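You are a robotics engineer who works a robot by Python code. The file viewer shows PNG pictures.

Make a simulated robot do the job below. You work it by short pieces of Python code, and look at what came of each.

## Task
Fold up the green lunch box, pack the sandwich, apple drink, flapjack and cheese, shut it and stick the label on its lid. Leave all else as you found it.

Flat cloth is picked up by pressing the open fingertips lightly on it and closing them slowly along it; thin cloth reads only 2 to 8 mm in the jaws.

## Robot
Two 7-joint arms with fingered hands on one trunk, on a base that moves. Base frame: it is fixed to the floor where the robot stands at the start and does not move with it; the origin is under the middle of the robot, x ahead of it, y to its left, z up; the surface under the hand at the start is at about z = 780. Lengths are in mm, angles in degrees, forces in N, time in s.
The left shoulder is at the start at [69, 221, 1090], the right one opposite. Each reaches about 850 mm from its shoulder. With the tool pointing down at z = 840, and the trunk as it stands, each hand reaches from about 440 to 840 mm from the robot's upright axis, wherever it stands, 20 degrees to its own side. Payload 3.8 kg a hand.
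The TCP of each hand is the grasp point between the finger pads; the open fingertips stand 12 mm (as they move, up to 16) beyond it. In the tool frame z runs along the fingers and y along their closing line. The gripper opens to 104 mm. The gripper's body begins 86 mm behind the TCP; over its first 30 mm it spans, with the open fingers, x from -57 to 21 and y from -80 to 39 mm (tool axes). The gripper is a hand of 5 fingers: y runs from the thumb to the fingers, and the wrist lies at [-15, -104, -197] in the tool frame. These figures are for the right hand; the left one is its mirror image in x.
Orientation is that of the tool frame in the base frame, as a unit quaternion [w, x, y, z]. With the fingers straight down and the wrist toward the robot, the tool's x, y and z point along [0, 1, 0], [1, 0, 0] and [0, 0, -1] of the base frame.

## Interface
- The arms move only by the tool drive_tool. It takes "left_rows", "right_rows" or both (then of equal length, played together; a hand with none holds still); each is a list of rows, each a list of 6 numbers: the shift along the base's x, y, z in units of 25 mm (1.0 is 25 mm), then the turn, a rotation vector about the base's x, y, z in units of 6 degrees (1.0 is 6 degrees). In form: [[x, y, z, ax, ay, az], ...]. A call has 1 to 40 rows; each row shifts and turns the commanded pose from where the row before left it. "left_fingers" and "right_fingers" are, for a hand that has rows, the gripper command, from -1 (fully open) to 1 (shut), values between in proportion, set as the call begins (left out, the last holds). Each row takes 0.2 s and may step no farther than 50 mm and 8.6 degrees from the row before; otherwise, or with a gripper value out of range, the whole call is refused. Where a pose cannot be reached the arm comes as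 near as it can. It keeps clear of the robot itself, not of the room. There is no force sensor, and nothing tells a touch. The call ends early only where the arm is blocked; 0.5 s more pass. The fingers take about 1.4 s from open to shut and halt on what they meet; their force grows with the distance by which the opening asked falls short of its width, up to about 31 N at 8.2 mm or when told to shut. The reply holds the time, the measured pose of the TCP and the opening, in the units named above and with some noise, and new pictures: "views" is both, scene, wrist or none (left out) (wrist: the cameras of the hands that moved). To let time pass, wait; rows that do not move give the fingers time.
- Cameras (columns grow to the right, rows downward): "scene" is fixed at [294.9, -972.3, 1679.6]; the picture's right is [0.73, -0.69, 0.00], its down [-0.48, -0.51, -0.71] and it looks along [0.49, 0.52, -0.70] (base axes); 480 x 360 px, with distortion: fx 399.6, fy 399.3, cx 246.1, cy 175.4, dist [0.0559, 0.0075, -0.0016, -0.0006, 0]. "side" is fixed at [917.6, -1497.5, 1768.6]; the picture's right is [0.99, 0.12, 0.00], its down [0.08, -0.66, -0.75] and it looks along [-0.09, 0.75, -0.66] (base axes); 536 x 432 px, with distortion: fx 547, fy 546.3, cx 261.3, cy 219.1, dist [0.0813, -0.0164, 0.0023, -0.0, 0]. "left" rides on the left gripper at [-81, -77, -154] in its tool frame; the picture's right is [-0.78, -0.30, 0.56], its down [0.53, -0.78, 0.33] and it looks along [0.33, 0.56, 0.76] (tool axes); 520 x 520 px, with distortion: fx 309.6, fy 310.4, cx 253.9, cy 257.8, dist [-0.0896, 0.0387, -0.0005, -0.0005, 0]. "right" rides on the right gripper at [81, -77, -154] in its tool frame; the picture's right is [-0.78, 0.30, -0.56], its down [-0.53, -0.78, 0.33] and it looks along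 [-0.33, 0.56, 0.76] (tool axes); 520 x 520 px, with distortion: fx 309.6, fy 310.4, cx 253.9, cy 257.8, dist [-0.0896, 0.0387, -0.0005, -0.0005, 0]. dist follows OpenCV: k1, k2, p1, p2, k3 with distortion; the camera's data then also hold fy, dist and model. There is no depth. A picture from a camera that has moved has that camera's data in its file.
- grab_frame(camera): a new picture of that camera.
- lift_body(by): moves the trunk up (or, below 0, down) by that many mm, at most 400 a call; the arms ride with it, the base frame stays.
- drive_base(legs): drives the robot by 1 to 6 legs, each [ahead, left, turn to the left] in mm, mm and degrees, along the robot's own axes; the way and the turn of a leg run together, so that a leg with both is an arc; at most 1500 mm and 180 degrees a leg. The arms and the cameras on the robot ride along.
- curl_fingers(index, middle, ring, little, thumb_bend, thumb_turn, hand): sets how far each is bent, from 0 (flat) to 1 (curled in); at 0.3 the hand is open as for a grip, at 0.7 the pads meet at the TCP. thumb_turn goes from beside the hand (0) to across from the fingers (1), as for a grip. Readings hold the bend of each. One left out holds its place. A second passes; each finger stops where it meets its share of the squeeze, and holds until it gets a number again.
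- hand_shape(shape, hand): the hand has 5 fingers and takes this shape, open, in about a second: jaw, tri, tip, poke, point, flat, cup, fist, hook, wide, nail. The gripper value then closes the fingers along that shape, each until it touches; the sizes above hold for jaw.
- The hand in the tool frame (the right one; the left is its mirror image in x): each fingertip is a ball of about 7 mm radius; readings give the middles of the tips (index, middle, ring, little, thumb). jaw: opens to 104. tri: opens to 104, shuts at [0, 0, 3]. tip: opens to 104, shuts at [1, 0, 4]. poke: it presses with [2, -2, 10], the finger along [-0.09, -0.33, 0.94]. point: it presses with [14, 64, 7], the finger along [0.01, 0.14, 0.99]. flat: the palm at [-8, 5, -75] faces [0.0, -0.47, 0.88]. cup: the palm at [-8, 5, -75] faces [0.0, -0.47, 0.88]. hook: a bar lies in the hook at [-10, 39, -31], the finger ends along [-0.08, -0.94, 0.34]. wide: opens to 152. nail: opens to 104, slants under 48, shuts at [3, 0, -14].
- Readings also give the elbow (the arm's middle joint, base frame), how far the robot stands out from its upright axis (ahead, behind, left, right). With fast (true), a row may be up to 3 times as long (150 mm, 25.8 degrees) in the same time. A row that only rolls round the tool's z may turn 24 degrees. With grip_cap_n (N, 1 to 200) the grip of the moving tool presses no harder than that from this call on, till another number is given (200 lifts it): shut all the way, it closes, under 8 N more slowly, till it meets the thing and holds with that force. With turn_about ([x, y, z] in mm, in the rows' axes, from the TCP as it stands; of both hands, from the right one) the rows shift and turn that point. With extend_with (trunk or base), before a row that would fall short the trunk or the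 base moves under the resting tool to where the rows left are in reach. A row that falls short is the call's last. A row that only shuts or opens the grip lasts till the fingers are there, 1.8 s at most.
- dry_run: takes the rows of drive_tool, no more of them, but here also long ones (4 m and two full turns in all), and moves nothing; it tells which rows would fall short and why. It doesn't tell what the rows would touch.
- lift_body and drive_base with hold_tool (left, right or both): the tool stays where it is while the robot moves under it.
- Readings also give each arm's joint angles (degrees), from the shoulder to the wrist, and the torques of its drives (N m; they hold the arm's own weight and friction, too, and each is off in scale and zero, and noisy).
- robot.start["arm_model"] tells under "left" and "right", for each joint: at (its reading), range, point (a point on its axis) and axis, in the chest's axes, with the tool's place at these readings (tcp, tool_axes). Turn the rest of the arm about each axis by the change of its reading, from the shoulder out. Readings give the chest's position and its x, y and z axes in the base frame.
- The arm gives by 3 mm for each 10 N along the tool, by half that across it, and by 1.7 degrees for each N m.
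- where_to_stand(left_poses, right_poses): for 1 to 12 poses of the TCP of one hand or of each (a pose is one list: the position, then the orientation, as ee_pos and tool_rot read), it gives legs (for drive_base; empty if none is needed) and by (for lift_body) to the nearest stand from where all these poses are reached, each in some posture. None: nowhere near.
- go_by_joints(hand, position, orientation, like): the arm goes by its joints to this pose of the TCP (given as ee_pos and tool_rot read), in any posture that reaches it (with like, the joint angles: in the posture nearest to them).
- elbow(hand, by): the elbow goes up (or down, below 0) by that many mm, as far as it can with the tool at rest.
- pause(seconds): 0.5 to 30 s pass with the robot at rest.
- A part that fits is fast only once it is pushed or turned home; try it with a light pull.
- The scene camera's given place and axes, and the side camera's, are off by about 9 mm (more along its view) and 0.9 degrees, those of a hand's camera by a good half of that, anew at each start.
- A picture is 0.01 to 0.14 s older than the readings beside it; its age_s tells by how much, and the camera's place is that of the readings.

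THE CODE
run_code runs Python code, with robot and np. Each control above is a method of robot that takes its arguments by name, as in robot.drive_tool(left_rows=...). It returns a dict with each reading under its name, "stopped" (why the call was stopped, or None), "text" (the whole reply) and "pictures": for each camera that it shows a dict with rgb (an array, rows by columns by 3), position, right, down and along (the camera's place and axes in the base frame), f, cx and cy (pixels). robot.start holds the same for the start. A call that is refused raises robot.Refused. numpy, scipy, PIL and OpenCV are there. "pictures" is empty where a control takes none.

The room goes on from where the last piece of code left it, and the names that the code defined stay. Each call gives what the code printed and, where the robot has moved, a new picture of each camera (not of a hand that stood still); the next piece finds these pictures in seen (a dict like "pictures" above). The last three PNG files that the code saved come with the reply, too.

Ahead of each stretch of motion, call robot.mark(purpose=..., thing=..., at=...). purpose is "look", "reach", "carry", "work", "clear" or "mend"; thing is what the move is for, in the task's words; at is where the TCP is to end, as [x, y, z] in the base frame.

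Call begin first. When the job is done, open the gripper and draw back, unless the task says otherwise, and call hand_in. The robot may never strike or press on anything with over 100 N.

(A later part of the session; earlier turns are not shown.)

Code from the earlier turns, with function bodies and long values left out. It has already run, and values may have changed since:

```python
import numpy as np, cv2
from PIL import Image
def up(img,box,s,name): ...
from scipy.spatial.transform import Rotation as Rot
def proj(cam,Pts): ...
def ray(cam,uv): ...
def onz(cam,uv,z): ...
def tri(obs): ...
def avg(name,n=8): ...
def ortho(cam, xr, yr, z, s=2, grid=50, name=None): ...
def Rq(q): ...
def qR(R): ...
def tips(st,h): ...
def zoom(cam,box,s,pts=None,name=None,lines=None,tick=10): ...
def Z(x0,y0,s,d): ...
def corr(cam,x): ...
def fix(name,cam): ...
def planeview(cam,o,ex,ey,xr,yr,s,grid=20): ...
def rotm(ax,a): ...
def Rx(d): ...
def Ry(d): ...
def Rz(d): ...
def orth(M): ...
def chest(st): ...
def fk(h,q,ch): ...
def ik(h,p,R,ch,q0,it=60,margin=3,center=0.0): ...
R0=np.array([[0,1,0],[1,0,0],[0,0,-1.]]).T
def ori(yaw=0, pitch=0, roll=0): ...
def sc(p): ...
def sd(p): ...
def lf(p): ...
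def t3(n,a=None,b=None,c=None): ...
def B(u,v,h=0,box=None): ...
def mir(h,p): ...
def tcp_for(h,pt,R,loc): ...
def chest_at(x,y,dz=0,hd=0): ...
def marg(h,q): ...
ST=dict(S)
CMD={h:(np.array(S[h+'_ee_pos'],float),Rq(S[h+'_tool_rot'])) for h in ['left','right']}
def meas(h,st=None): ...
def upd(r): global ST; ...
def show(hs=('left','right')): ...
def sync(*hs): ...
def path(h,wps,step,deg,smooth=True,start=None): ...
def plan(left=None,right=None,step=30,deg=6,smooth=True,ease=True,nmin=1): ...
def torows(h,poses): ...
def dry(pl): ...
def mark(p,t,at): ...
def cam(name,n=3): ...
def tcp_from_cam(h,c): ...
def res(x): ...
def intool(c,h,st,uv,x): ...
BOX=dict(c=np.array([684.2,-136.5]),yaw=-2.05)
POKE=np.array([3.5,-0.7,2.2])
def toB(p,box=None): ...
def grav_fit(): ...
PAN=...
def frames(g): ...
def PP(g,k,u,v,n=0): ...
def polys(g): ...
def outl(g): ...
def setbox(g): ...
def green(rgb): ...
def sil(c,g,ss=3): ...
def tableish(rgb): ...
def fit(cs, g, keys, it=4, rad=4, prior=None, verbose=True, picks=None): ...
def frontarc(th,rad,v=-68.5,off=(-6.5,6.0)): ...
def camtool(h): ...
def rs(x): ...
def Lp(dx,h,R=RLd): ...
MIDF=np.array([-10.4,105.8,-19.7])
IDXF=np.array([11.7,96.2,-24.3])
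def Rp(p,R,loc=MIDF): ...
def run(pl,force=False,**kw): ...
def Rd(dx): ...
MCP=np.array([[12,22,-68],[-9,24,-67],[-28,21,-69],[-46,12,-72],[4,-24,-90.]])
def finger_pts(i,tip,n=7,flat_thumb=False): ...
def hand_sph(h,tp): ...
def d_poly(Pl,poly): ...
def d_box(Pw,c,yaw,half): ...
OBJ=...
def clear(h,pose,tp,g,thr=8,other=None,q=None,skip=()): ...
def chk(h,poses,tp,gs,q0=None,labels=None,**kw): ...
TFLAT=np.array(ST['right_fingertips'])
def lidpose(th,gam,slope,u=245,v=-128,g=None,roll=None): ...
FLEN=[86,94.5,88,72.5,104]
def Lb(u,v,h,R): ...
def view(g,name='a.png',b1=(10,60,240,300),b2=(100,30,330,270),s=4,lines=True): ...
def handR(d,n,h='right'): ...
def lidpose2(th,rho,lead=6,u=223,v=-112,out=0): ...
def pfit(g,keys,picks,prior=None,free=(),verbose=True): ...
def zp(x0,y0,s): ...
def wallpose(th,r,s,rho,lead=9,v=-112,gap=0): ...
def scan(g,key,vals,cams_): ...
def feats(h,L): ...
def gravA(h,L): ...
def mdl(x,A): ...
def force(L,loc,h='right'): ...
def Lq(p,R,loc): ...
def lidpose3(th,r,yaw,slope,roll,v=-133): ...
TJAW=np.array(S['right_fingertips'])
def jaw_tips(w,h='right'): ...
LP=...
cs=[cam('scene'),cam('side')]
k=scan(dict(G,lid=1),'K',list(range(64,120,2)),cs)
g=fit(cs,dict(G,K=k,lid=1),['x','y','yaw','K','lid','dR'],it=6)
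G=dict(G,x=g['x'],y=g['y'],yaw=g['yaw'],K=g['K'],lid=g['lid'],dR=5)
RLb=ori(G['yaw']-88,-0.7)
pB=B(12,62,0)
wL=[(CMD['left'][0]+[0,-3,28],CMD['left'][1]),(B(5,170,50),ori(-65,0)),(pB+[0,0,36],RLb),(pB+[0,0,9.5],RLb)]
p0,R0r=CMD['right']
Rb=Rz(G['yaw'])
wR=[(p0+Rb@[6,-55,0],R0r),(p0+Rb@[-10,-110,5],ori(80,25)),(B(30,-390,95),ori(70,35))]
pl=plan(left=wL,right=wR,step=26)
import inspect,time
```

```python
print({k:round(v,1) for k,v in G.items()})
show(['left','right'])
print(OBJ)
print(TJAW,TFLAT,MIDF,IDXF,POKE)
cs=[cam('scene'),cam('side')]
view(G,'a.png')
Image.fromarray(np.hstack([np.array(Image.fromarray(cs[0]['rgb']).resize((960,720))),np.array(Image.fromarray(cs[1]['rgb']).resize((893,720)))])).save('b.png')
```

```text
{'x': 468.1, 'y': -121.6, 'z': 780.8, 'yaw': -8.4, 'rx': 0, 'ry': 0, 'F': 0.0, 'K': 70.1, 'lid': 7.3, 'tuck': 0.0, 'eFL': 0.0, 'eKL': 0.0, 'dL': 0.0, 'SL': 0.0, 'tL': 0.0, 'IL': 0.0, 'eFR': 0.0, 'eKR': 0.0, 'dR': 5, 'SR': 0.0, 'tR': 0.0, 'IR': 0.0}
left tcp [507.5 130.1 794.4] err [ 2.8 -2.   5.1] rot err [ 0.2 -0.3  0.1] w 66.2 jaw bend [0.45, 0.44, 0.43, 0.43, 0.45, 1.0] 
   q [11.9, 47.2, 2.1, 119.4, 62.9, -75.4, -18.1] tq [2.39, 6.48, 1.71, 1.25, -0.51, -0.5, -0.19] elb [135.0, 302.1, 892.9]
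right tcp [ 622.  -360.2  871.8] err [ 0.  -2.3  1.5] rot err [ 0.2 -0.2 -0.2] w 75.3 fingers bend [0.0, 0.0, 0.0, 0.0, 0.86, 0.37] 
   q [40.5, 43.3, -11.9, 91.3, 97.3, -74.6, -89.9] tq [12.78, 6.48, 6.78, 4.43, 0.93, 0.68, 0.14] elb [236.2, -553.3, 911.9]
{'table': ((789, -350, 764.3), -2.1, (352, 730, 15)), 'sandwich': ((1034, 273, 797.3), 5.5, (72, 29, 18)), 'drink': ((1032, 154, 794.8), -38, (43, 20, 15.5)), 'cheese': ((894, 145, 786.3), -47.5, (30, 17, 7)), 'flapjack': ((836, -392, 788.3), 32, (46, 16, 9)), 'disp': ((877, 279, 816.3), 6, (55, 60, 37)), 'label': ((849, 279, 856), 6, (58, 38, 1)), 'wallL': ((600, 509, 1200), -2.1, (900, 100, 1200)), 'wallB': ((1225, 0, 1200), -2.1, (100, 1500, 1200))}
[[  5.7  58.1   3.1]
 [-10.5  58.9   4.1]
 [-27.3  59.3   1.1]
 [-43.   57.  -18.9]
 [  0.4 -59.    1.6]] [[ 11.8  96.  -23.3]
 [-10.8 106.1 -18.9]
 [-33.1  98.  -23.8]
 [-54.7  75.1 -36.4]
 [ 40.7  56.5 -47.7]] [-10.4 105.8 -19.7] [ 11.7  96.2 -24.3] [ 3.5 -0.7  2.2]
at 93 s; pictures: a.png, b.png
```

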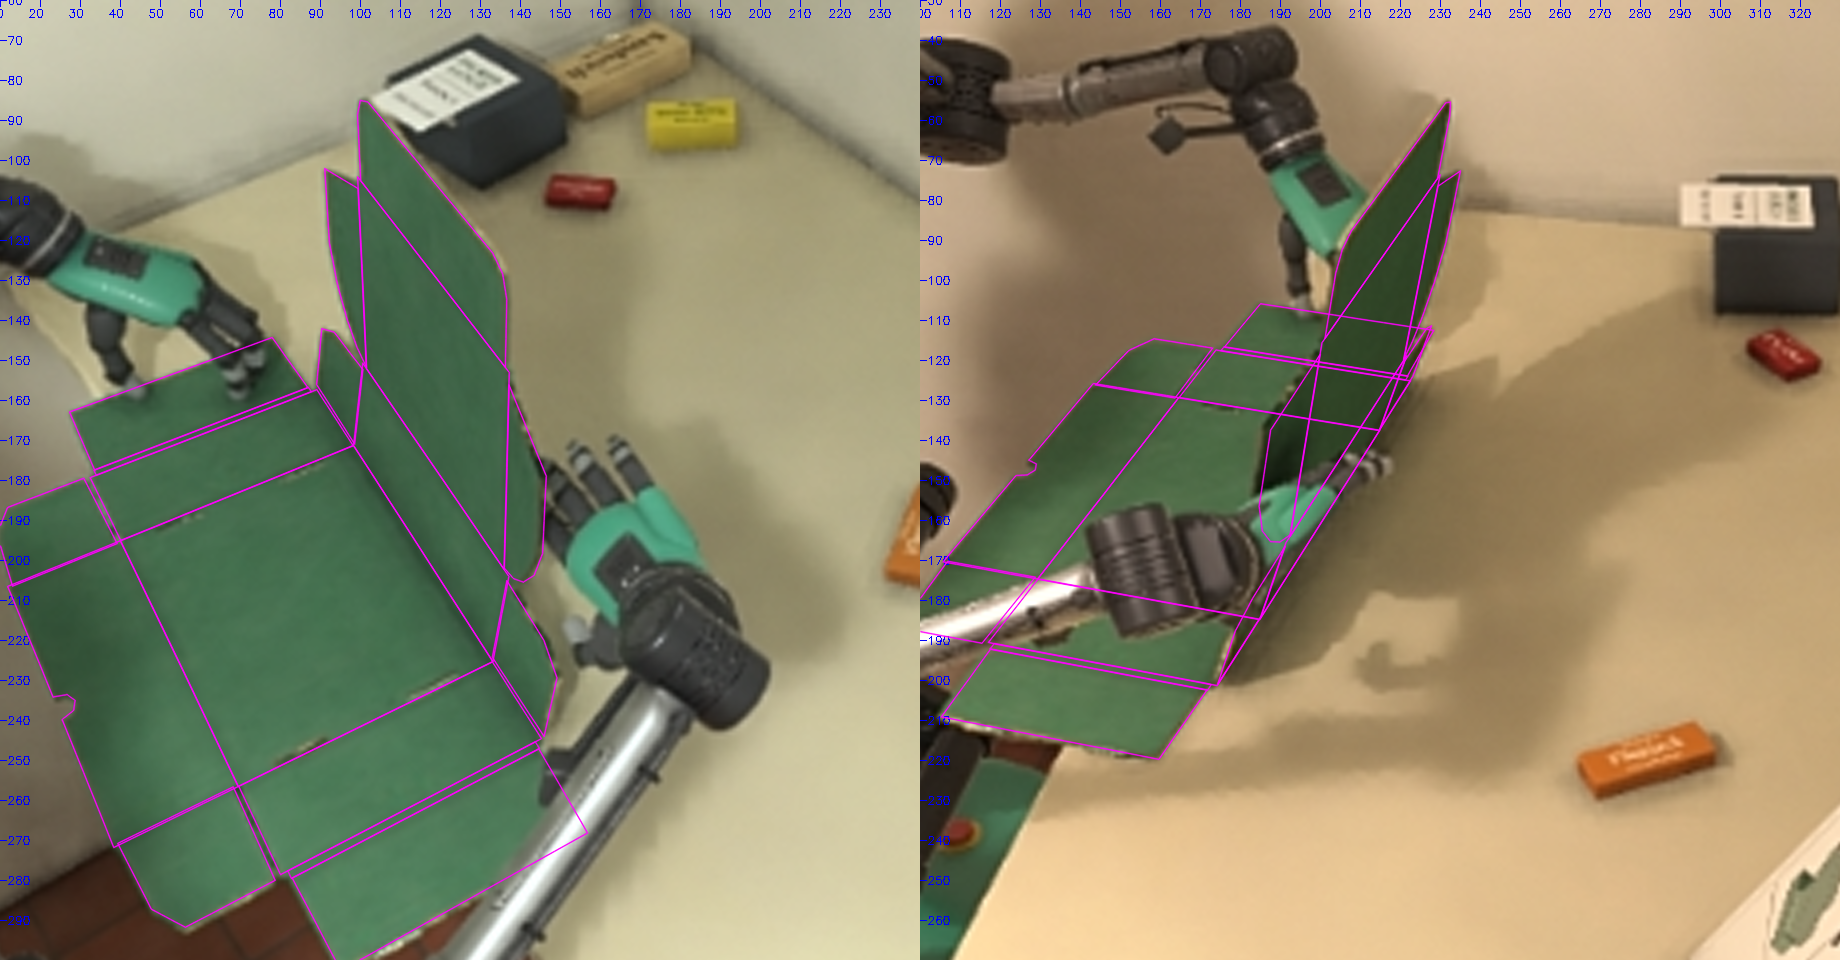

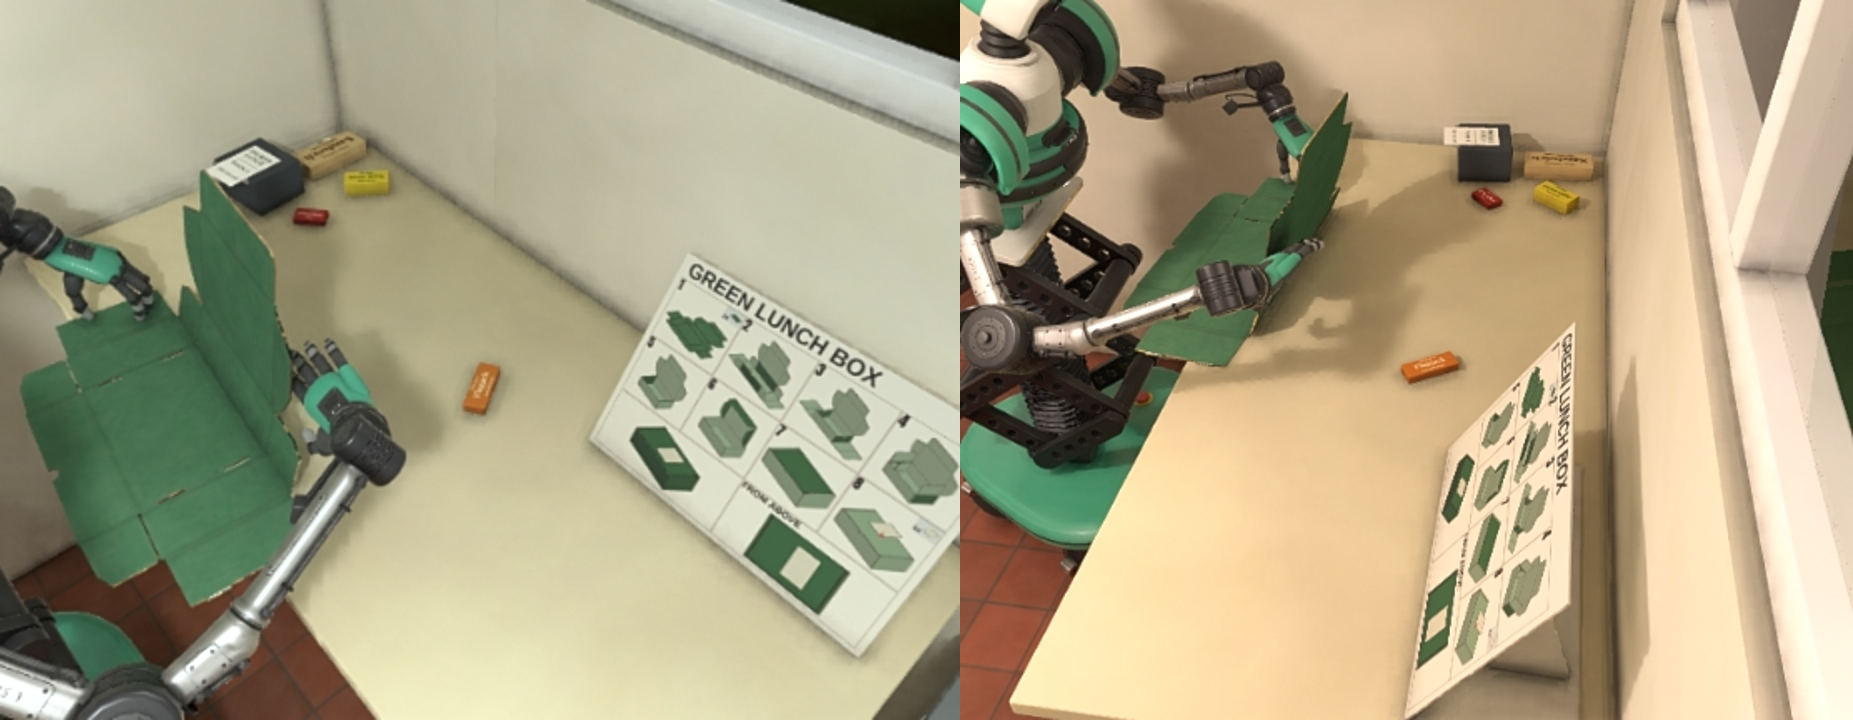

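```python
for h in pl:
    print(h,len(pl[h])); 
    for p,R in pl[h]: print('  ',toB(p).round(0),Rot.from_matrix(R@R0.T).as_euler('ZXY',degrees=True).round(0))
print(BOX, CMD['left'][0],CMD['right'][0])
zoom(cs[0],(290,120,480,335),6,name='b.png',tick=0)
```

```text
left 15
   [ -1. 256.  23.] [-40.   0.   0.]
   [ -0. 253.  39.] [-41.   0.   0.]
   [  1. 243.  43.] [-46.   0.   0.]
   [  2. 227.  46.] [-51.   0.   0.]
   [  3. 207.  48.] [-56.   0.   0.]
   [  4. 187.  50.] [-61.   0.   0.]
   [  5. 168.  50.] [-66.   0.   0.]
   [  6. 149.  50.] [-70.   0.   0.]
   [  8. 127.  49.] [-75.   0.   0.]
   [  9. 104.  47.] [-80.   0.   0.]
   [11. 85. 45.] [-85.   0.   0.]
   [11. 70. 41.] [-90.   0.   1.]
   [12. 62. 37.] [-95.   0.   1.]
   [12. 62. 23.] [-96.   0.   1.]
   [12. 62. 10.] [-96.   0.   1.]
right 15
   [ 189. -226.   91.] [ 87. -30. -19.]
   [ 192. -253.   91.] [ 87. -30. -19.]
   [ 193. -271.   91.] [ 86. -28. -19.]
   [ 192. -283.   92.] [ 85. -23. -21.]
   [ 190. -294.   93.] [ 83. -17. -22.]
   [ 187. -303.   94.] [ 82. -12. -23.]
   [ 182. -312.   95.] [ 81.  -6. -24.]
   [ 177. -321.   96.] [ 80.  -0. -25.]
   [ 168. -331.   96.] [ 79.  -0. -26.]
   [ 152. -341.   96.] [ 77.  -0. -28.]
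   [ 132. -352.   96.] [ 75.  -0. -30.]
   [ 107. -362.   96.] [ 74.  -0. -31.]
   [  78. -374.   96.] [ 72.  -0. -33.]
   [  47. -385.   95.] [ 71.  -0. -34.]
   [  30. -390.   95.] [ 70.   0. -35.]
{'c': array([ 468.1, -121.6]), 'yaw': -8.357958386199172} [504.7 132.1 789.3] [ 622.  -357.9  870.3]
at 93 s; pictures: b.png
```

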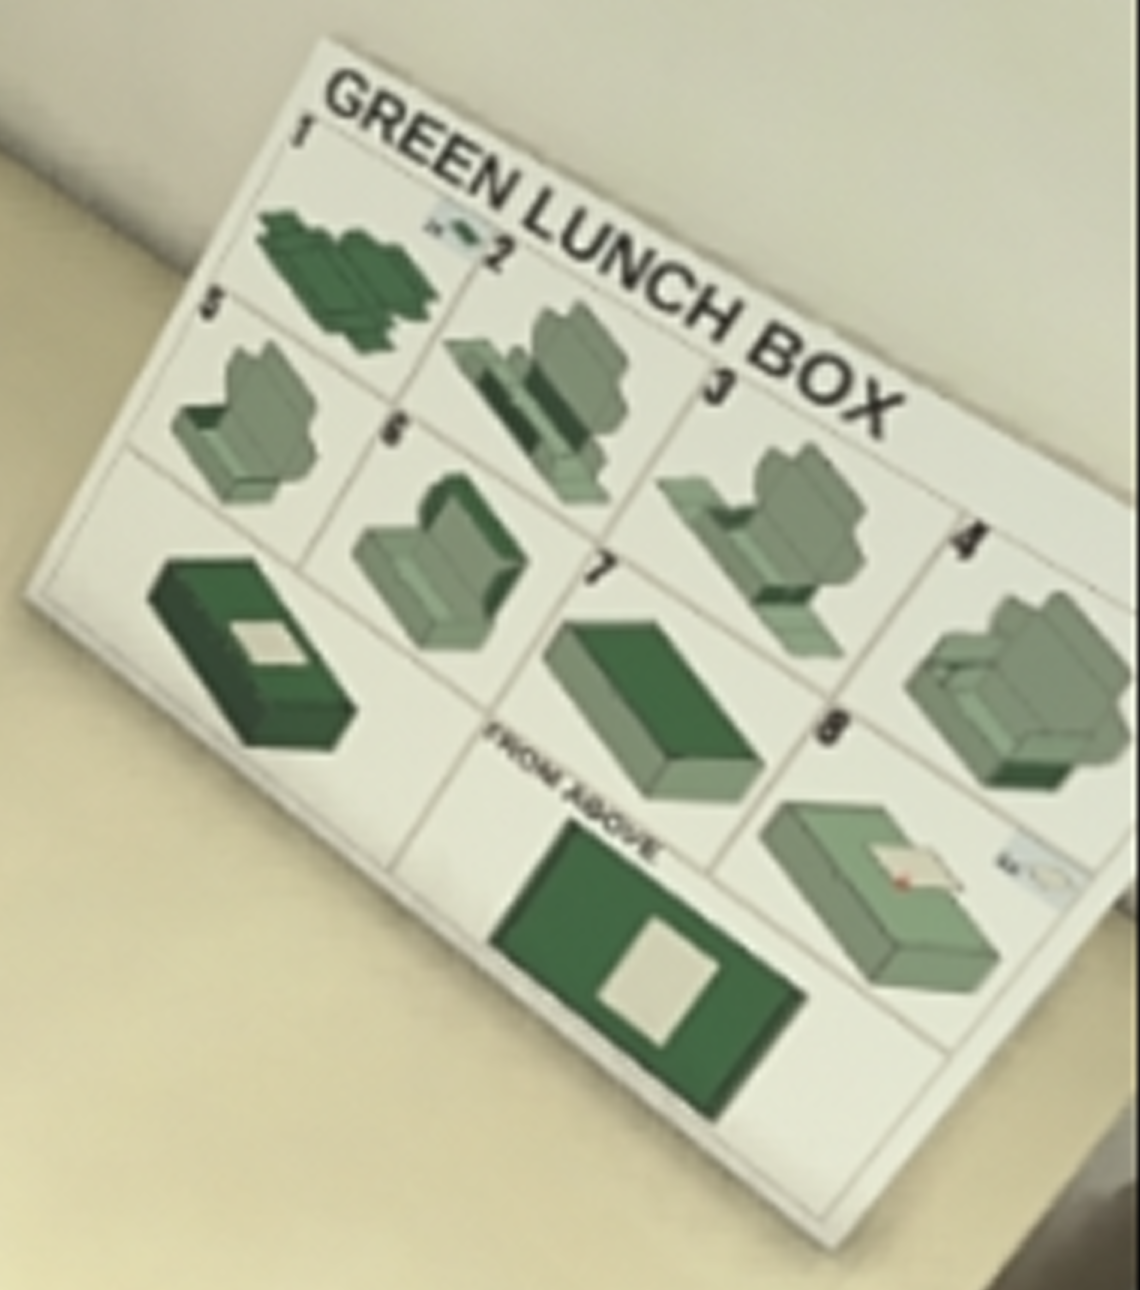

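```python
mark('reach','green lunch box',pl['left'][-1][0])
run(pl,left_fingers=-1)
show(['left','right'])
print(force(ST,[0,0,0],'left')[0].round(1))
cs=[cam('scene'),cam('side')]
G=fit(cs,G,['x','y','yaw','K','lid']); setbox(G)
view(G,'a.png')
```

```text
left tcp [489.2 -61.4 793. ] err [0.2 0.6 4.2] rot err [-0.8 -0.3 -0.1] w 102.0 jaw bend [0.31, 0.3, 0.3, 0.34, 0.3, 0.97] 
   q [43.3, 30.7, -32.8, 105.6, 74.9, -90.4, -50.7] tq [8.61, 2.59, 2.73, 2.35, -0.35, -0.04, -0.05] elb [262.7, 221.1, 881.3]
right tcp [ 445.5 -512.9  874.5] err [ 4.4 -1.1  0.2] rot err [-0.1 -0.1 -0.2] w 75.3 fingers bend [0.0, 0.0, 0.0, 0.0, 0.89, 0.37] 
   q [-4.3, 51.8, 32.2, 95.1, 125.1, -89.2, -76.6] tq [6.22, 11.79, 6.77, 3.41, 1.27, 0.2, 0.1] elb [84.9, -594.2, 922.2]
[ 0.1  0.1 -9.6]
276 edge pts, med 0.24 {'x': 468.1, 'y': -121.7, 'yaw': -8.4, 'K': 70.4, 'lid': 6.8}
at 96 s; pictures: scene, right, left, side, a.png
```

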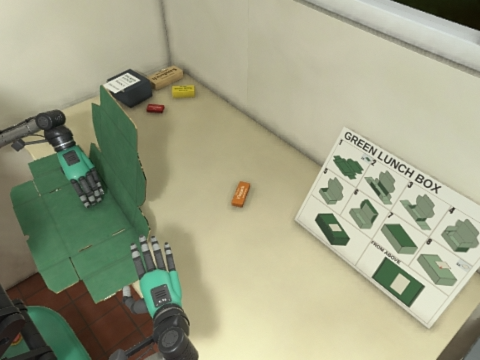

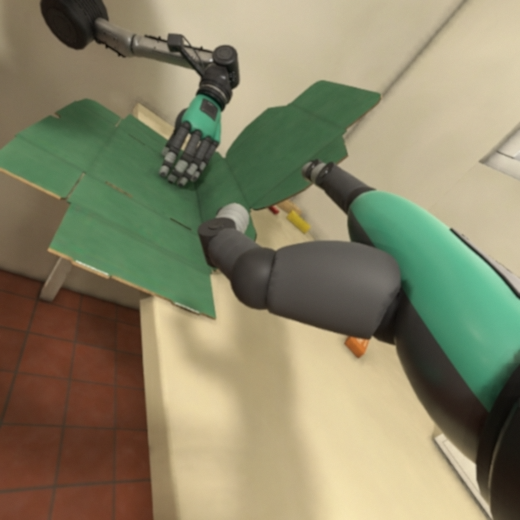

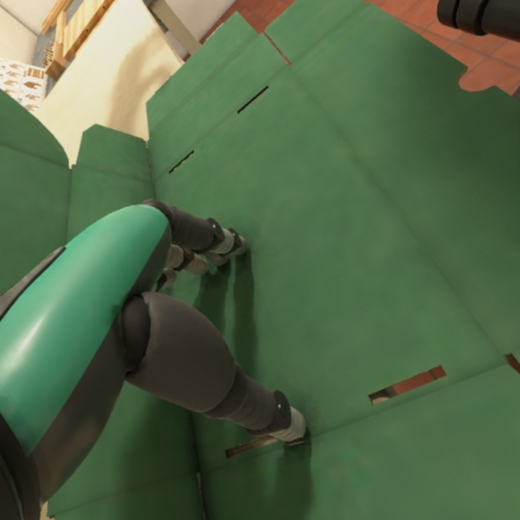

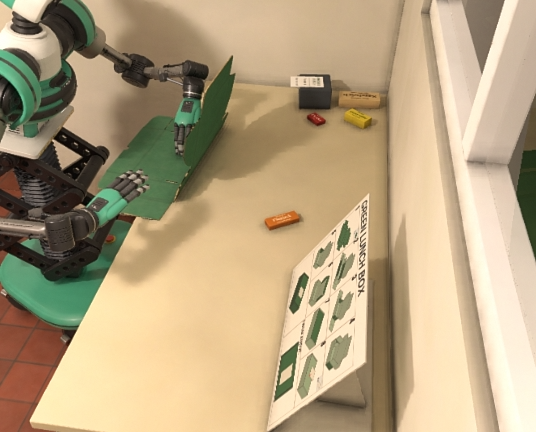

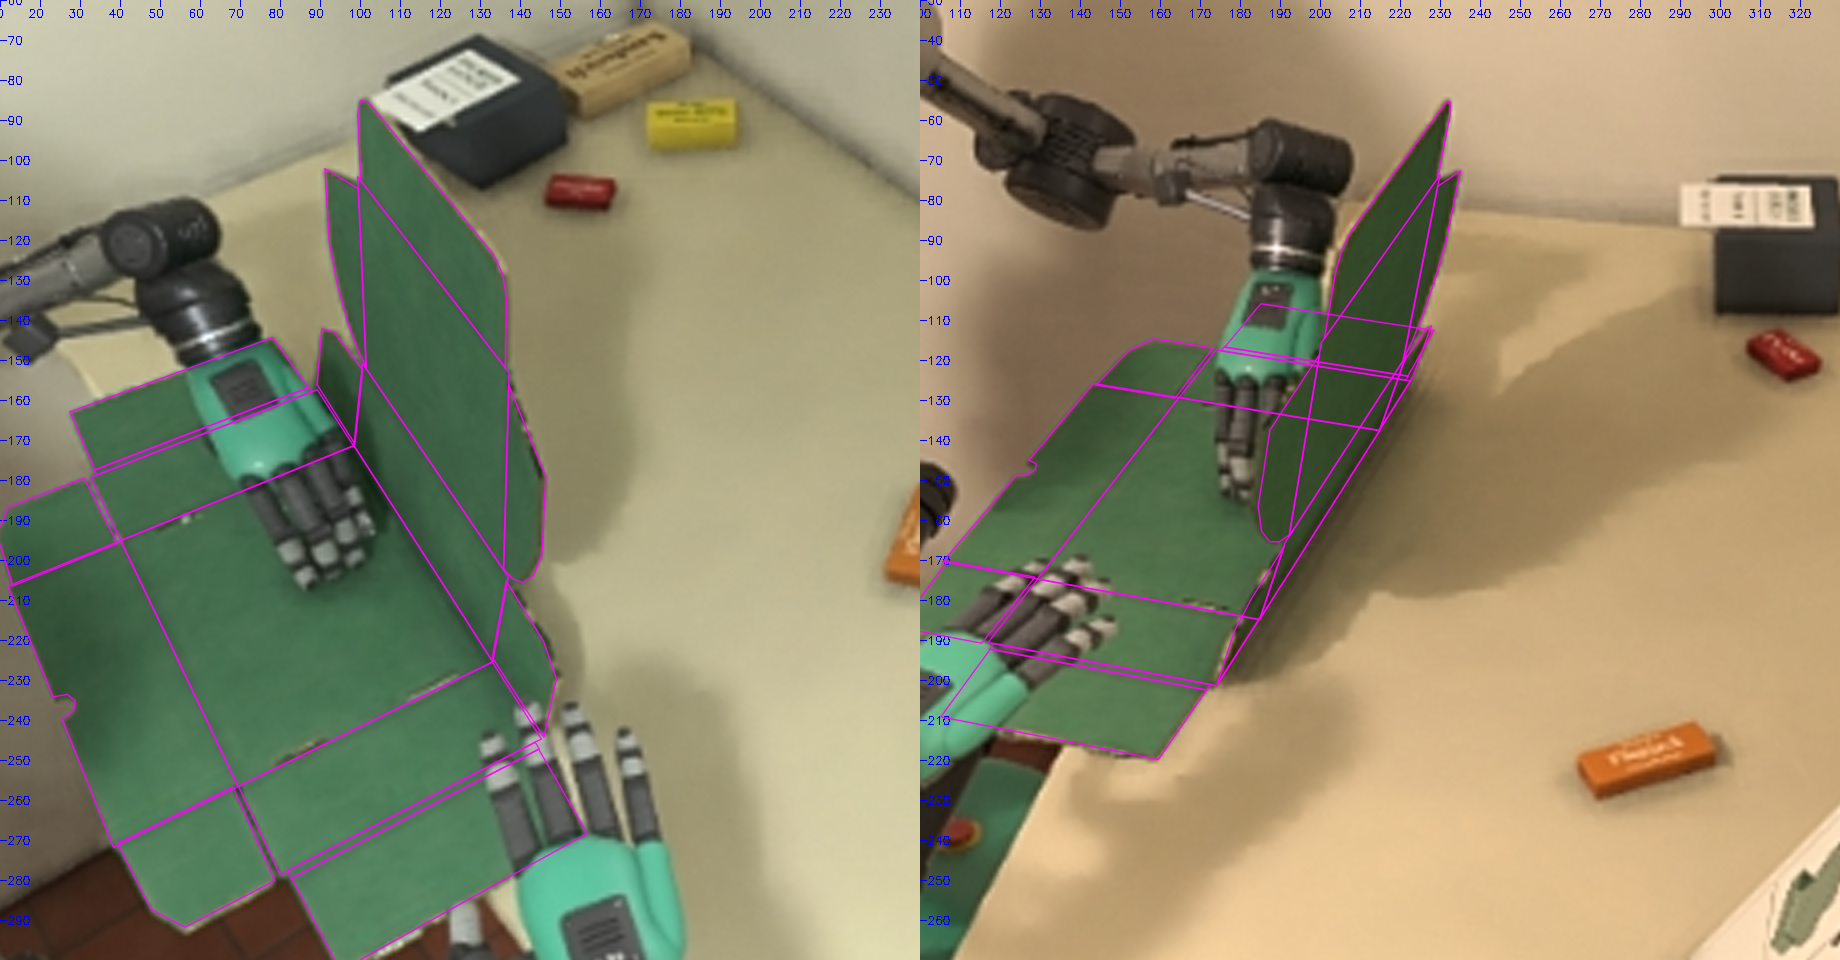

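```python
def touch(h,g,k,u,v,R,tp,ref,side=-1,gap=0,names=None):
    # hand pose whose point ref lies over (u,v) of panel k and whose finger spheres just touch the face
    Rk,tk=frames(g)[k]; n=Rk[:,2]*side; P_,rr,nm=hand_sph(h,tp); rf=mir(h,ref)
    sel=np.array([ (x[:-1] in (names or ('idx','mid','ring','lit'))) and int(x[-1])>=4 if x[-1].isdigit() else False for x in nm])
    d=((P_[sel]-rf)@R.T)@n-rr[sel]
    return (PP(g,k,u,v,0)+n*(1.5+gap-d.min())-R@rf,R)
def gw(g,**kw):
    g=dict(g); g.update(kw); return g
G1=gw(G,x=490,y=-122,yaw=-2.0)
def ride(pose,g0,g1):
    R=Rz(g1['yaw']-g0['yaw']); return (np.array([g1['x'],g1['y'],0])+R@(pose[0]-np.array([g0['x'],g0['y'],0])),R@pose[1])
Lp=ride(CMD['left'],G,G1); Lp=(Lp[0]-[0,0,1.2],Lp[1])
TL=jaw_tips(104,'left'); TR=jaw_tips(104)
chk('left',[Lp],TL,gw(G1,F=145),thr=15)
REF=[-19,59,3]
for fam in ([(0,60,85,0),(30,60,75,0),(60,62,60,0),(90,65,45,0),(120,70,35,0),(145,75,25,0)],
            [(0,55,85,0),(30,55,75,0),(60,58,65,0),(90,62,55,0),(120,70,40,-10),(145,78,30,-20)]):
    ps=[];gs=[]
    for th,yw,pt,rl in fam:
        g=gw(G1,F=th); gs.append(g); ps.append(touch('right',g,'F',-87.8-52,-60,ori(yw,pt,rl),TR,REF))
    chk('right',ps,TR,gs,labels=[str(f) for f in fam],thr=14,other=('left',Lp,TL))
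    for p,R in ps: print('   tcp',p.round(0),'cam',(p+R@[86,-85,-165]).round(0),'wr',(p+R@[-15,-104,-197]).round(0))
```

```text
0 ok m31(j6) base/mid8:-7 SL/th8:2 table/mid8:-4
(0, 60, 85, 0) ok m18(j2) F/mid5:0
(30, 60, 75, 0) ok m22(j2) F/lit8:0 eFR/lit5:13
(60, 62, 60, 0) ok m20(j4) F/lit8:0 eFR/lit4:12
(90, 65, 45, 0) ok m7(j4) F/lit8:0
(120, 70, 35, 0) ok m8(j4) F/lit8:0
(145, 75, 25, 0) ok m13(j4) F/ring8:0 eFR/th7:2 SR/th7:-0
   tcp [ 328. -175.  704.] cam [ 167. -280.  634.] wr [ 238. -360.  617.]
   tcp [ 321. -183.  735.] cam [ 156. -297.  696.] wr [ 225. -379.  686.]
   tcp [ 321. -197.  764.] cam [ 158. -320.  773.] wr [ 230. -400.  772.]
   tcp [ 340. -210.  793.] cam [ 187. -334.  850.] wr [ 264. -409.  859.]
   tcp [ 377. -220.  803.] cam [ 240. -345.  889.] wr [ 323. -411.  904.]
   tcp [ 403. -228.  798.] cam [ 282. -348.  912.] wr [ 372. -403.  933.]
(0, 55, 85, 0) ok m16(j2) F/mid5:0
(30, 55, 75, 0) ok m19(j2) F/lit8:0
(60, 58, 65, 0) ok m23(j4) F/lit8:0
(90, 62, 55, 0) ok m14(j4) F/lit8:0
(120, 70, 40, -10) ok m11(j4) F/ring8:0
(145, 78, 30, -20) ok m13(j4) F/ring8:0 eFR/th5:-8 SR/th6:-6 table/th8:14
   tcp [ 328. -173.  704.] cam [ 159. -264.  634.] wr [ 222. -350.  617.]
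   tcp [ 321. -181.  737.] cam [ 147. -280.  697.] wr [ 209. -368.  687.]
   tcp [ 325. -191.  763.] cam [ 154. -302.  756.] wr [ 220. -387.  752.]
   tcp [ 344. -201.  786.] cam [ 182. -323.  811.] wr [ 254. -403.  814.]
   tcp [ 387. -219.  794.] cam [ 237. -347.  850.] wr [ 316. -413.  880.]
   tcp [ 418. -230.  786.] cam [ 273. -359.  851.] wr [ 353. -409.  903.]
at 96 s; pictures: none, as the robot has not moved
```

```python
W=44; TR=jaw_tips(W); print(TR.round(0)); REF=(TR[1]+TR[2])/2
print(finger_pts(1,TR[1],9).round(0)); print(finger_pts(4,TR[4],9).round(0)); print(MCP,FLEN)
famF=[(0,60,62,0),(30,60,58,0),(60,64,50,0),(90,70,40,0),(120,76,32,0),(145,82,25,0)]
def seq(h,items,tp,ref,Lp,oth='left',TO=None,thr=12,pr=True):
    ps=[];gs=[];lb=[]
    for g,k,u,v,o,*rest in items:
        ps.append(touch(h,g,k,u,v,ori(*o),tp,ref,**(rest[0] if rest else {}))); gs.append(g); lb.append('%s %.0f %s'%(k,g[k],o))
    if pr: chk(h,ps,tp,gs,labels=lb,thr=thr,other=(oth,Lp,TO if TO is not None else TL))
    return ps,gs
itF=[(gw(G1,F=th),'F',-87.8-52,-70,(y,p,r)) for th,y,p,r in famF]
psF,_=seq('right',itF,TR,REF,Lp)
G2=gw(G1,F=72)
itE=[(gw(G2,eFR=e),'eFR',-87.8-42,-129-55,o) for e,o in [(0,(72,30,0)),(30,(70,30,0)),(60,(75,28,0)),(90,(88,25,0)),(115,(98,22,0)),(135,(105,20,0))]]
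psE,_=seq('right',itE,TR,REF,Lp)
G3=gw(G2,eFR=67)
itK=[(gw(G3,eKR=e),'eKR',87.8+40,-129-58,o) for e,o in [(0,(95,30,0)),(30,(95,30,0)),(60,(95,28,0)),(90,(88,25,0)),(115,(78,22,0)),(135,(70,20,0))]]
psK,_=seq('right',itK,TR,REF,Lp)
```

```text
[[  6.  29.   8.]
 [-11.  29.   8.]
 [-27.  30.   4.]
 [-42.  30. -11.]
 [  0. -30.   6.]]
[[ -9.  24. -67.]
 [ -9.  34. -61.]
 [ -9.  43. -53.]
 [-10.  48. -43.]
 [-10.  51. -31.]
 [-10.  50. -19.]
 [-10.  46.  -8.]
 [-11.  38.   1.]
 [-11.  29.   8.]]
[[  4. -24. -90.]
 [  4. -32. -80.]
 [  3. -38. -68.]
 [  3. -42. -56.]
 [  2. -44. -43.]
 [  2. -43. -30.]
 [  1. -41. -17.]
 [  1. -36.  -5.]
 [  0. -30.   6.]]
[[ 12.  22. -68.]
 [ -9.  24. -67.]
 [-28.  21. -69.]
 [-46.  12. -72.]
 [  4. -24. -90.]] [86, 94.5, 88, 72.5, 104]
F 0 (60, 62, 0) ok m24(j2) F/mid3:-3 eFR/palm:-2
F 30 (60, 58, 0) ok m19(j4) F/lit4:0 eFR/lit3:1
F 60 (64, 50, 0) ok m7(j4) F/lit5:0 eFR/lit3:7
F 90 (70, 40, 0) ok m3(j4) F/lit7:0
F 120 (76, 32, 0) ok m8(j4) F/lit8:0
F 145 (82, 25, 0) ok m17(j4) base/th8:6 F/th8:-4 eFR/th8:1 SR/th8:8
eFR 0 (72, 30, 0) ok m6(j4) eFR/lit6:4
eFR 30 (70, 30, 0) ok m10(j4) eFR/lit7:1
eFR 60 (75, 28, 0) ok m15(j4) eFR/ring6:0
eFR 90 (88, 25, 0) ok m24(j4) eFR/mid6:0
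eFR 115 (98, 22, 0) ok m29(j4) eFR/mid6:0
eFR 135 (105, 20, 0) ok m31(j6) eFR/idx7:0
eKR 0 (95, 30, 0) ok m18(j6) eKR/idx4:1 table/th8:-14
eKR 30 (95, 30, 0) ok m21(j6) eKR/idx5:1 IR/th8:4 table/th8:0
eKR 60 (95, 28, 0) ok m27(j6) eKR/mid5:1
eKR 90 (88, 25, 0) ok m39(j6) eKR/mid6:0
eKR 115 (78, 22, 0) ok m34(j4) eKR/mid6:0
eKR 135 (70, 20, 0) ok m28(j4) eKR/ring7:0
at 96 s; pictures: none, as the robot has not moved
```

```python
TR=jaw_tips(104); REF=np.array([-19,59,3.]); print(finger_pts(1,TR[1],9).round(0))
famF=[(0,62,82,0),(30,62,74,0),(60,64,62,0),(90,68,48,0),(120,70,30,0),(145,70,14,0)]
itF=[(gw(G1,F=th),'F',-87.8-54,-65,(y,p,r)) for th,y,p,r in famF]
psF,_=seq('right',itF,TR,REF,Lp)
itE=[(gw(G2,eFR=e),'eFR',-87.8-42,-129-55,o) for e,o in [(0,(75,10,0)),(30,(75,10,0)),(60,(78,10,0)),(90,(88,10,0)),(115,(98,8,0)),(135,(105,6,0))]]
psE,_=seq('right',itE,TR,REF,Lp)
itK=[(gw(G3,eKR=e),'eKR',87.8+48,-129-60,o) for e,o in [(0,(95,8,0)),(30,(95,8,0)),(60,(95,8,0)),(90,(88,8,0)),(115,(78,8,0)),(135,(70,6,0))]]
psK,_=seq('right',itK,TR,REF,Lp)
```

```text
[[ -9.  24. -67.]
 [ -9.  35. -64.]
 [ -9.  46. -59.]
 [-10.  55. -51.]
 [-10.  61. -41.]
 [-10.  65. -30.]
 [-10.  66. -18.]
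 [-10.  64.  -7.]
 [-10.  59.   4.]]
F 0 (62, 82, 0) ok m20(j2) F/mid5:0
F 30 (62, 74, 0) ok m23(j2) F/lit8:0 eFR/lit5:10
F 60 (64, 62, 0) ok m22(j4) F/lit8:0 eFR/lit5:10
F 90 (68, 48, 0) ok m10(j4) F/lit8:0 eFR/lit4:10
F 120 (70, 30, 0) ok m6(j4) F/lit8:1
F 145 (70, 14, 0) ok m6(j4) F/ring8:0
eFR 0 (75, 10, 0) ok m1(j4) eFR/lit7:5
eFR 30 (75, 10, 0) ok m6(j4) eFR/lit8:0
eFR 60 (78, 10, 0) ok m12(j4) eFR/lit8:0
eFR 90 (88, 10, 0) ok m20(j4) eFR/mid6:0
eFR 115 (98, 8, 0) ok m25(j4) eFR/idx8:0
eFR 135 (105, 6, 0) ok m28(j4) eFR/idx8:0
eKR 0 (95, 8, 0) ok m21(j6) eKR/idx5:4 table/th8:8
eKR 30 (95, 8, 0) ok m24(j6) eKR/idx6:2
eKR 60 (95, 8, 0) ok m29(j6) eKR/mid6:0
eKR 90 (88, 8, 0) ok m39(j6) eKR/mid7:1
eKR 115 (78, 8, 0) ok m31(j4) eKR/ring8:0
eKR 135 (70, 6, 0) ok m27(j4) eKR/ring8:0
at 96 s; pictures: none, as the robot has not moved
```

```python
famF=[(0,67,88,0,-80),(30,67,76,0,-80),(60,68,62,0,-80),(90,71,48,0,-80),(120,72,30,0,-78),(145,71,14,0,-75)]
itF=[(gw(G1,F=th),'F',-87.8-54,v,(y,p,r)) for th,y,p,r,v in famF]
psF,_=seq('right',itF,TR,REF,Lp)
p0,R0_=psF[0]
print('cam',(p0+R0_@[86,-85,-165]).round(0),p0.round(0))
wpR=[(np.array([372,-515,850.]),ori(70,48)),(np.array([325,-480,760.]),ori(70,72)),(np.array([318,-390,690.]),ori(69,86)),(p0+[-4,-70,-14],R0_),(p0+[0,0,-12],R0_)]
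pl=plan(left=[(CMD['left'][0]-[0,0,1.2],CMD['left'][1]),Lp],right=wpR,step=36,deg=7)
n=len(pl['right']); print(n)
gs=[gw(G,**{k:G[k]+(G1[k]-G[k])*(i+1)/n for k in('x','y','yaw')}) for i in range(n)]
chk('right',pl['right'],TR,gs,thr=25)
dry(pl)
```

```text
F 0 (67, 88, 0) ok m17(j6) F/mid6:0 eFR/mid4:8
F 30 (67, 76, 0) ok m26(j2) F/lit8:0 eFR/lit6:4
F 60 (68, 62, 0) ok m24(j4) F/lit8:0 eFR/lit6:4
F 90 (71, 48, 0) ok m13(j4) F/lit8:0 eFR/lit5:6
F 120 (72, 30, 0) ok m7(j4) F/lit8:1
F 145 (71, 14, 0) ok m7(j4) F/ring8:0 eFR/th8:12 SR/th8:11
cam [ 181. -315.  626.] [ 326. -194.  705.]
16
0 ok m22(j6) 
1 ok m18(j6) 
2 ok m15(j6) 
3 ok m11(j6) 
4 ok m8(j6) 
5 ok m5(j6) 
6 ok m2(j6) 
7 ok m1(j6) 
8 ok m1(j6) 
9 ok m1(j6) 
10 ok m3(j6) 
11 ok m6(j6) eFR/mid6:16
12 ok m9(j6) eFR/mid6:14
13 ok m12(j6) F/mid7:18 eFR/mid6:14
14 ok m15(j6) F/mid6:13 eFR/mid5:13
15 ok m17(j6) F/mid6:12 eFR/mid4:18
dry: every row is in reach
left fingertips at the last pose, as now bent (base frame): [[499.0, -117.0, 784.0], [516.0, -119.0, 784.0], [533.0, -119.0, 787.0], [547.0, -115.0, 804.0], [505.0, -1.0, 786.0]]
right fingertips at the last pose, as now bent (base frame): [[307.0, -210.0, 791.0], [329.0, -215.0, 802.0], [349.0, -227.0, 792.0], [364.0, -247.0, 770.0], [268.0, -204.0, 710.0]]
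at 96 s; pictures: scene, side
```

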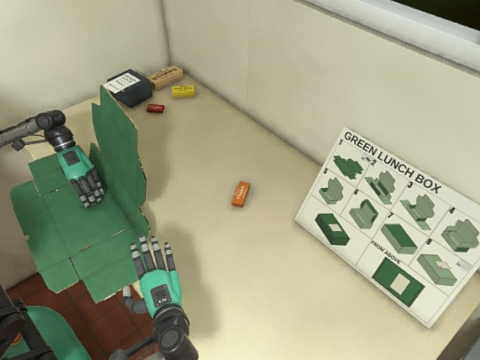

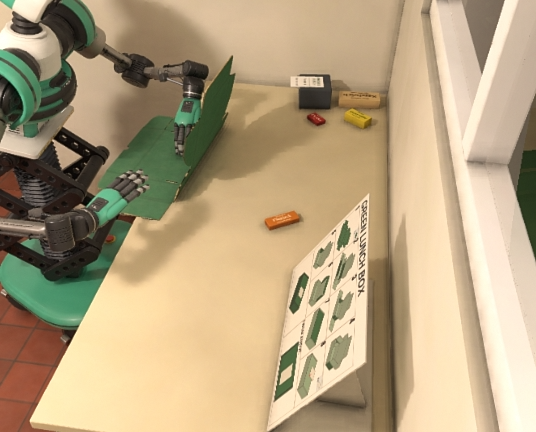

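```python
wpR=[(np.array([372,-510,850.]),ori(63,48)),(np.array([330,-470,760.]),ori(56,70)),(np.array([322,-385,692.]),ori(58,85)),(p0+[-4,-70,-14],ori(64,88)),(p0+[0,0,-12],R0_)]
pl=plan(left=[(CMD['left'][0]-[0,0,1.2],CMD['left'][1]),Lp],right=wpR,step=36,deg=7)
n=len(pl['right'])
gs=[gw(G,**{k:G[k]+(G1[k]-G[k])*(i+1)/n for k in('x','y','yaw')}) for i in range(n)]
chk('right',pl['right'],TR,gs,thr=25)
mark('reach','green lunch box',pl['right'][-1][0])
upd(robot.hand_shape(shape='jaw',hand='right'))
run(pl,right_fingers=-1)
show(['left','right'])
print(force(ST,[0,0,0],'left')[0].round(1))
cs=[cam('scene'),cam('side')]
G=fit(cs,G1,['x','y','yaw','K','lid'],rad=6); G=fit(cs,G,['x','y','yaw','K','lid']); setbox(G)
view(G,'a.png')
```

```text
0 ok m23(j6) 
1 ok m21(j6) 
2 ok m20(j6) 
3 ok m17(j6) 
4 ok m15(j6) 
5 ok m13(j6) 
6 ok m10(j6) 
7 ok m7(j6) IR/ring8:24
8 ok m4(j6) 
9 ok m6(j6) 
10 ok m8(j6) eFR/mid7:17
11 ok m10(j6) eFR/mid6:14
12 ok m12(j6) F/mid7:19 eFR/mid6:14
13 ok m15(j6) F/mid6:13 eFR/mid5:13
14 ok m17(j6) F/mid6:12 eFR/mid4:18
left tcp [503.3 -63.7 793.3] err [-0.8 -3.4  5.7] rot err [-1.3 -0.3 -0.8] w 103.1 jaw bend [0.31, 0.29, 0.3, 0.33, 0.3, 0.97] 
   q [42.7, 29.5, -31.3, 104.6, 72.1, -88.6, -47.2] tq [9.37, 4.29, 3.29, 0.89, -1.99, -0.06, 0.04] elb [259.6, 217.3, 879.8]
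right tcp [ 327.9 -195.4  696. ] err [ 1.9 -1.2  3. ] rot err [ 0.1 -0.1 -0.3] w 101.7 jaw bend [0.31, 0.3, 0.3, 0.3, 0.3, 0.97] 
   q [-12.3, 7.7, -3.9, 78.8, 139.4, -92.5, -133.3] tq [0.74, 0.48, 1.37, 5.15, 0.68, -0.72, 0.05] elb [13.8, -392.2, 814.3]
[  2.8   3.6 -11.2]
301 edge pts, med 0.24 {'x': 468.4, 'y': -121.6, 'yaw': -8.4, 'K': 70.2, 'lid': 6.7}
295 edge pts, med 0.24 {'x': 468.5, 'y': -121.4, 'yaw': -8.4, 'K': 70.2, 'lid': 6.7}
at 101 s; pictures: scene, right, left, side, a.png
```

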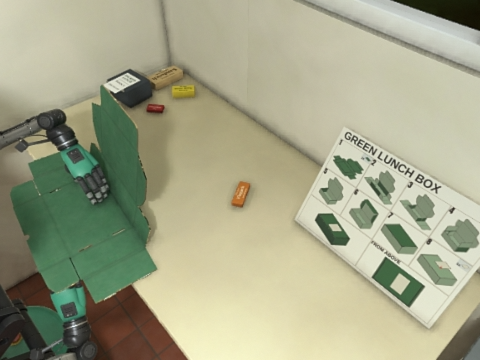

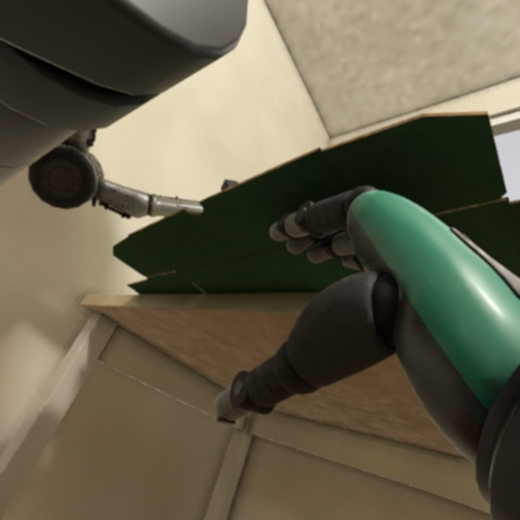

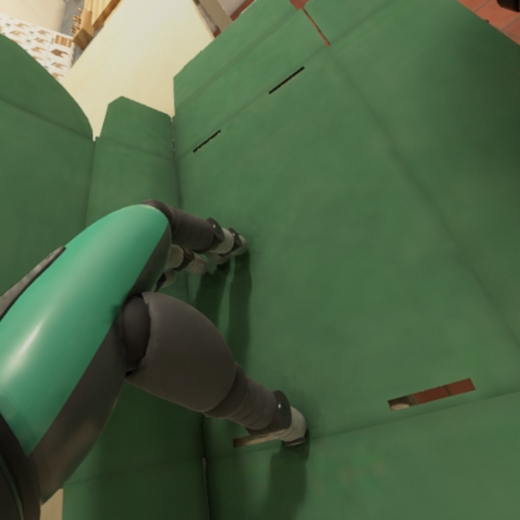

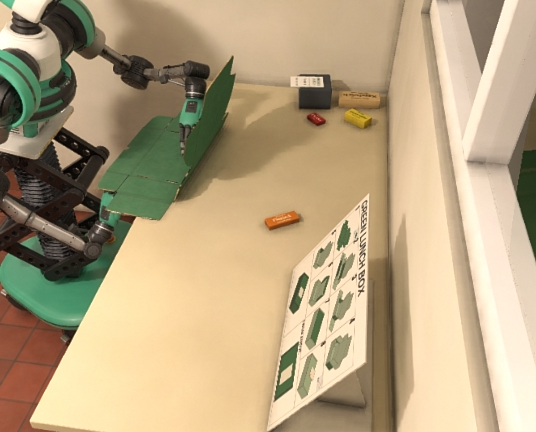

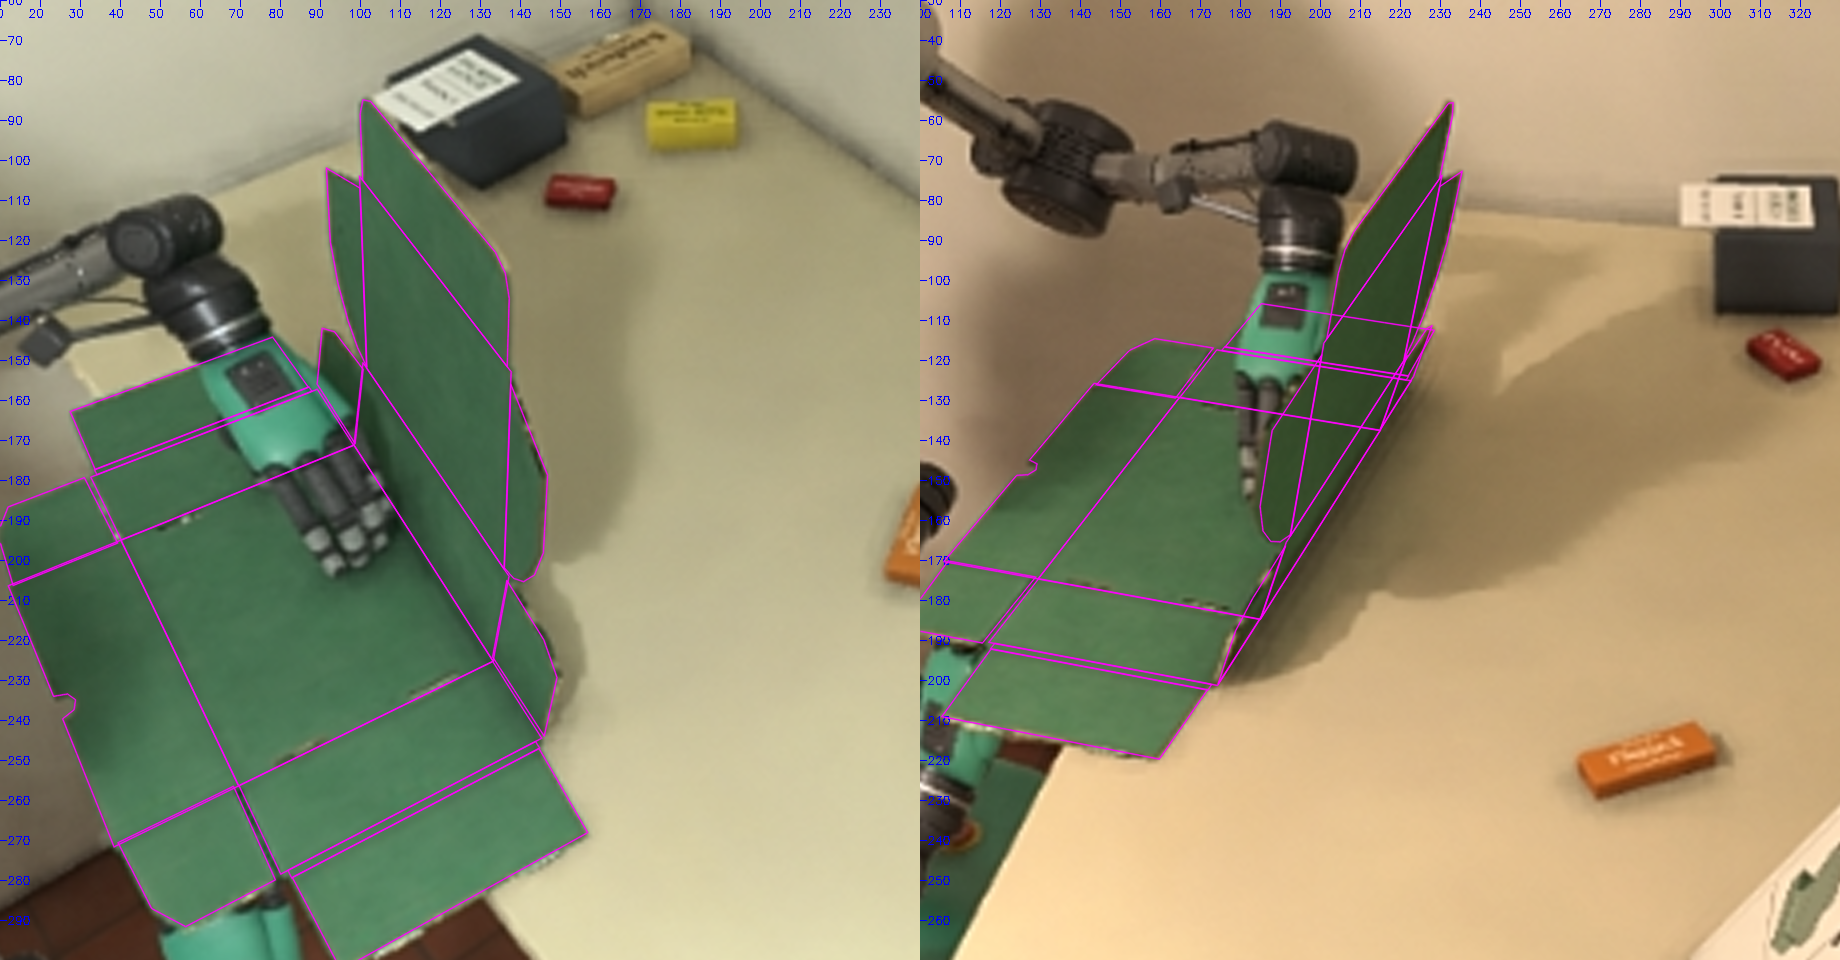

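```python
Lp=CMD['left']; print(toB(tips(ST,'left')[0]), np.array([toB(t) for t in tips(ST,'left')]).round(0))
by=G['yaw']
famF=[(0,67,88,0,-80),(30,70,76,0,-80),(60,72,64,0,-80),(90,75,52,0,-80),(120,78,36,0,-75),(145,76,18,0,-70)]
itF=[(gw(G,F=th),'F',-87.8-54,v,(y,p,r)) for th,y,p,r,v in famF]
psF,_=seq('right',itF,TR,REF,Lp)
G2=gw(G,F=72)
itE=[(gw(G2,eFR=e),'eFR',-87.8-42,-129-55,o) for e,o in [(0,(90,10,0)),(30,(85,10,0)),(60,(82,10,0)),(90,(84,10,0)),(115,(92,8,0)),(135,(99,6,0))]]
psE,_=seq('right',itE,TR,REF,Lp)
print(ST['chest'] if 'chest' in ST else [k for k in ST.keys()])
```

```text
[27.5  4.3 11.5] [[ 28.   4.  12.]
 [ 45.   4.  11.]
 [ 61.   8.  15.]
 [ 76.  14.  33.]
 [ 17. 121.  11.]]
F 0 (67, 88, 0) ok m20(j6) F/mid6:0 eFR/mid4:6
F 30 (70, 76, 0) ok m28(j2) F/lit8:0 eFR/lit6:4
F 60 (72, 64, 0) ok m25(j4) F/lit7:0 eFR/lit5:2
F 90 (75, 52, 0) ok m14(j4) F/lit8:0 eFR/palm:0
F 120 (78, 36, 0) ok m9(j4) F/lit8:1 eFR/th7:10 SR/th7:8
F 145 (76, 18, 0) ok m6(j4) F/ring8:0 eFR/th8:-9 SR/th8:-3
eFR 0 (90, 10, 0) SHORT 2 1 m1(j4) eFR/lit5:7
eFR 30 (85, 10, 0) ok m4(j4) eFR/lit7:1
eFR 60 (82, 10, 0) ok m7(j4) eFR/lit8:0
eFR 90 (84, 10, 0) ok m10(j4) eFR/mid6:0
eFR 115 (92, 8, 0) ok m14(j4) eFR/idx8:0
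eFR 135 (99, 6, 0) ok m17(j4) eFR/idx8:0
['stopped', 'text', 'clock', 'left_ee_pos', 'left_tool_rot', 'left_width', 'left_shape', 'left_bend', 'left_fingertips', 'left_joint angles', 'left_joint torques', 'left_elbow', 'right_ee_pos', 'right_tool_rot', 'right_width', 'right_shape', 'right_bend', 'right_fingertips', 'right_joint angles', 'right_joint torques', 'right_elbow', 'trunk travel left (down, up)', 'robot x, y, heading', 'stands out', 'chest position', 'chest axes', 'pictures', 'arm_model', "left joints allow a turn about the tool's z of", "right joints allow a turn about the tool's z of", 'left hand out of reach, approached as far as the arm can']
at 101 s; pictures: none, as the robot has not moved
```

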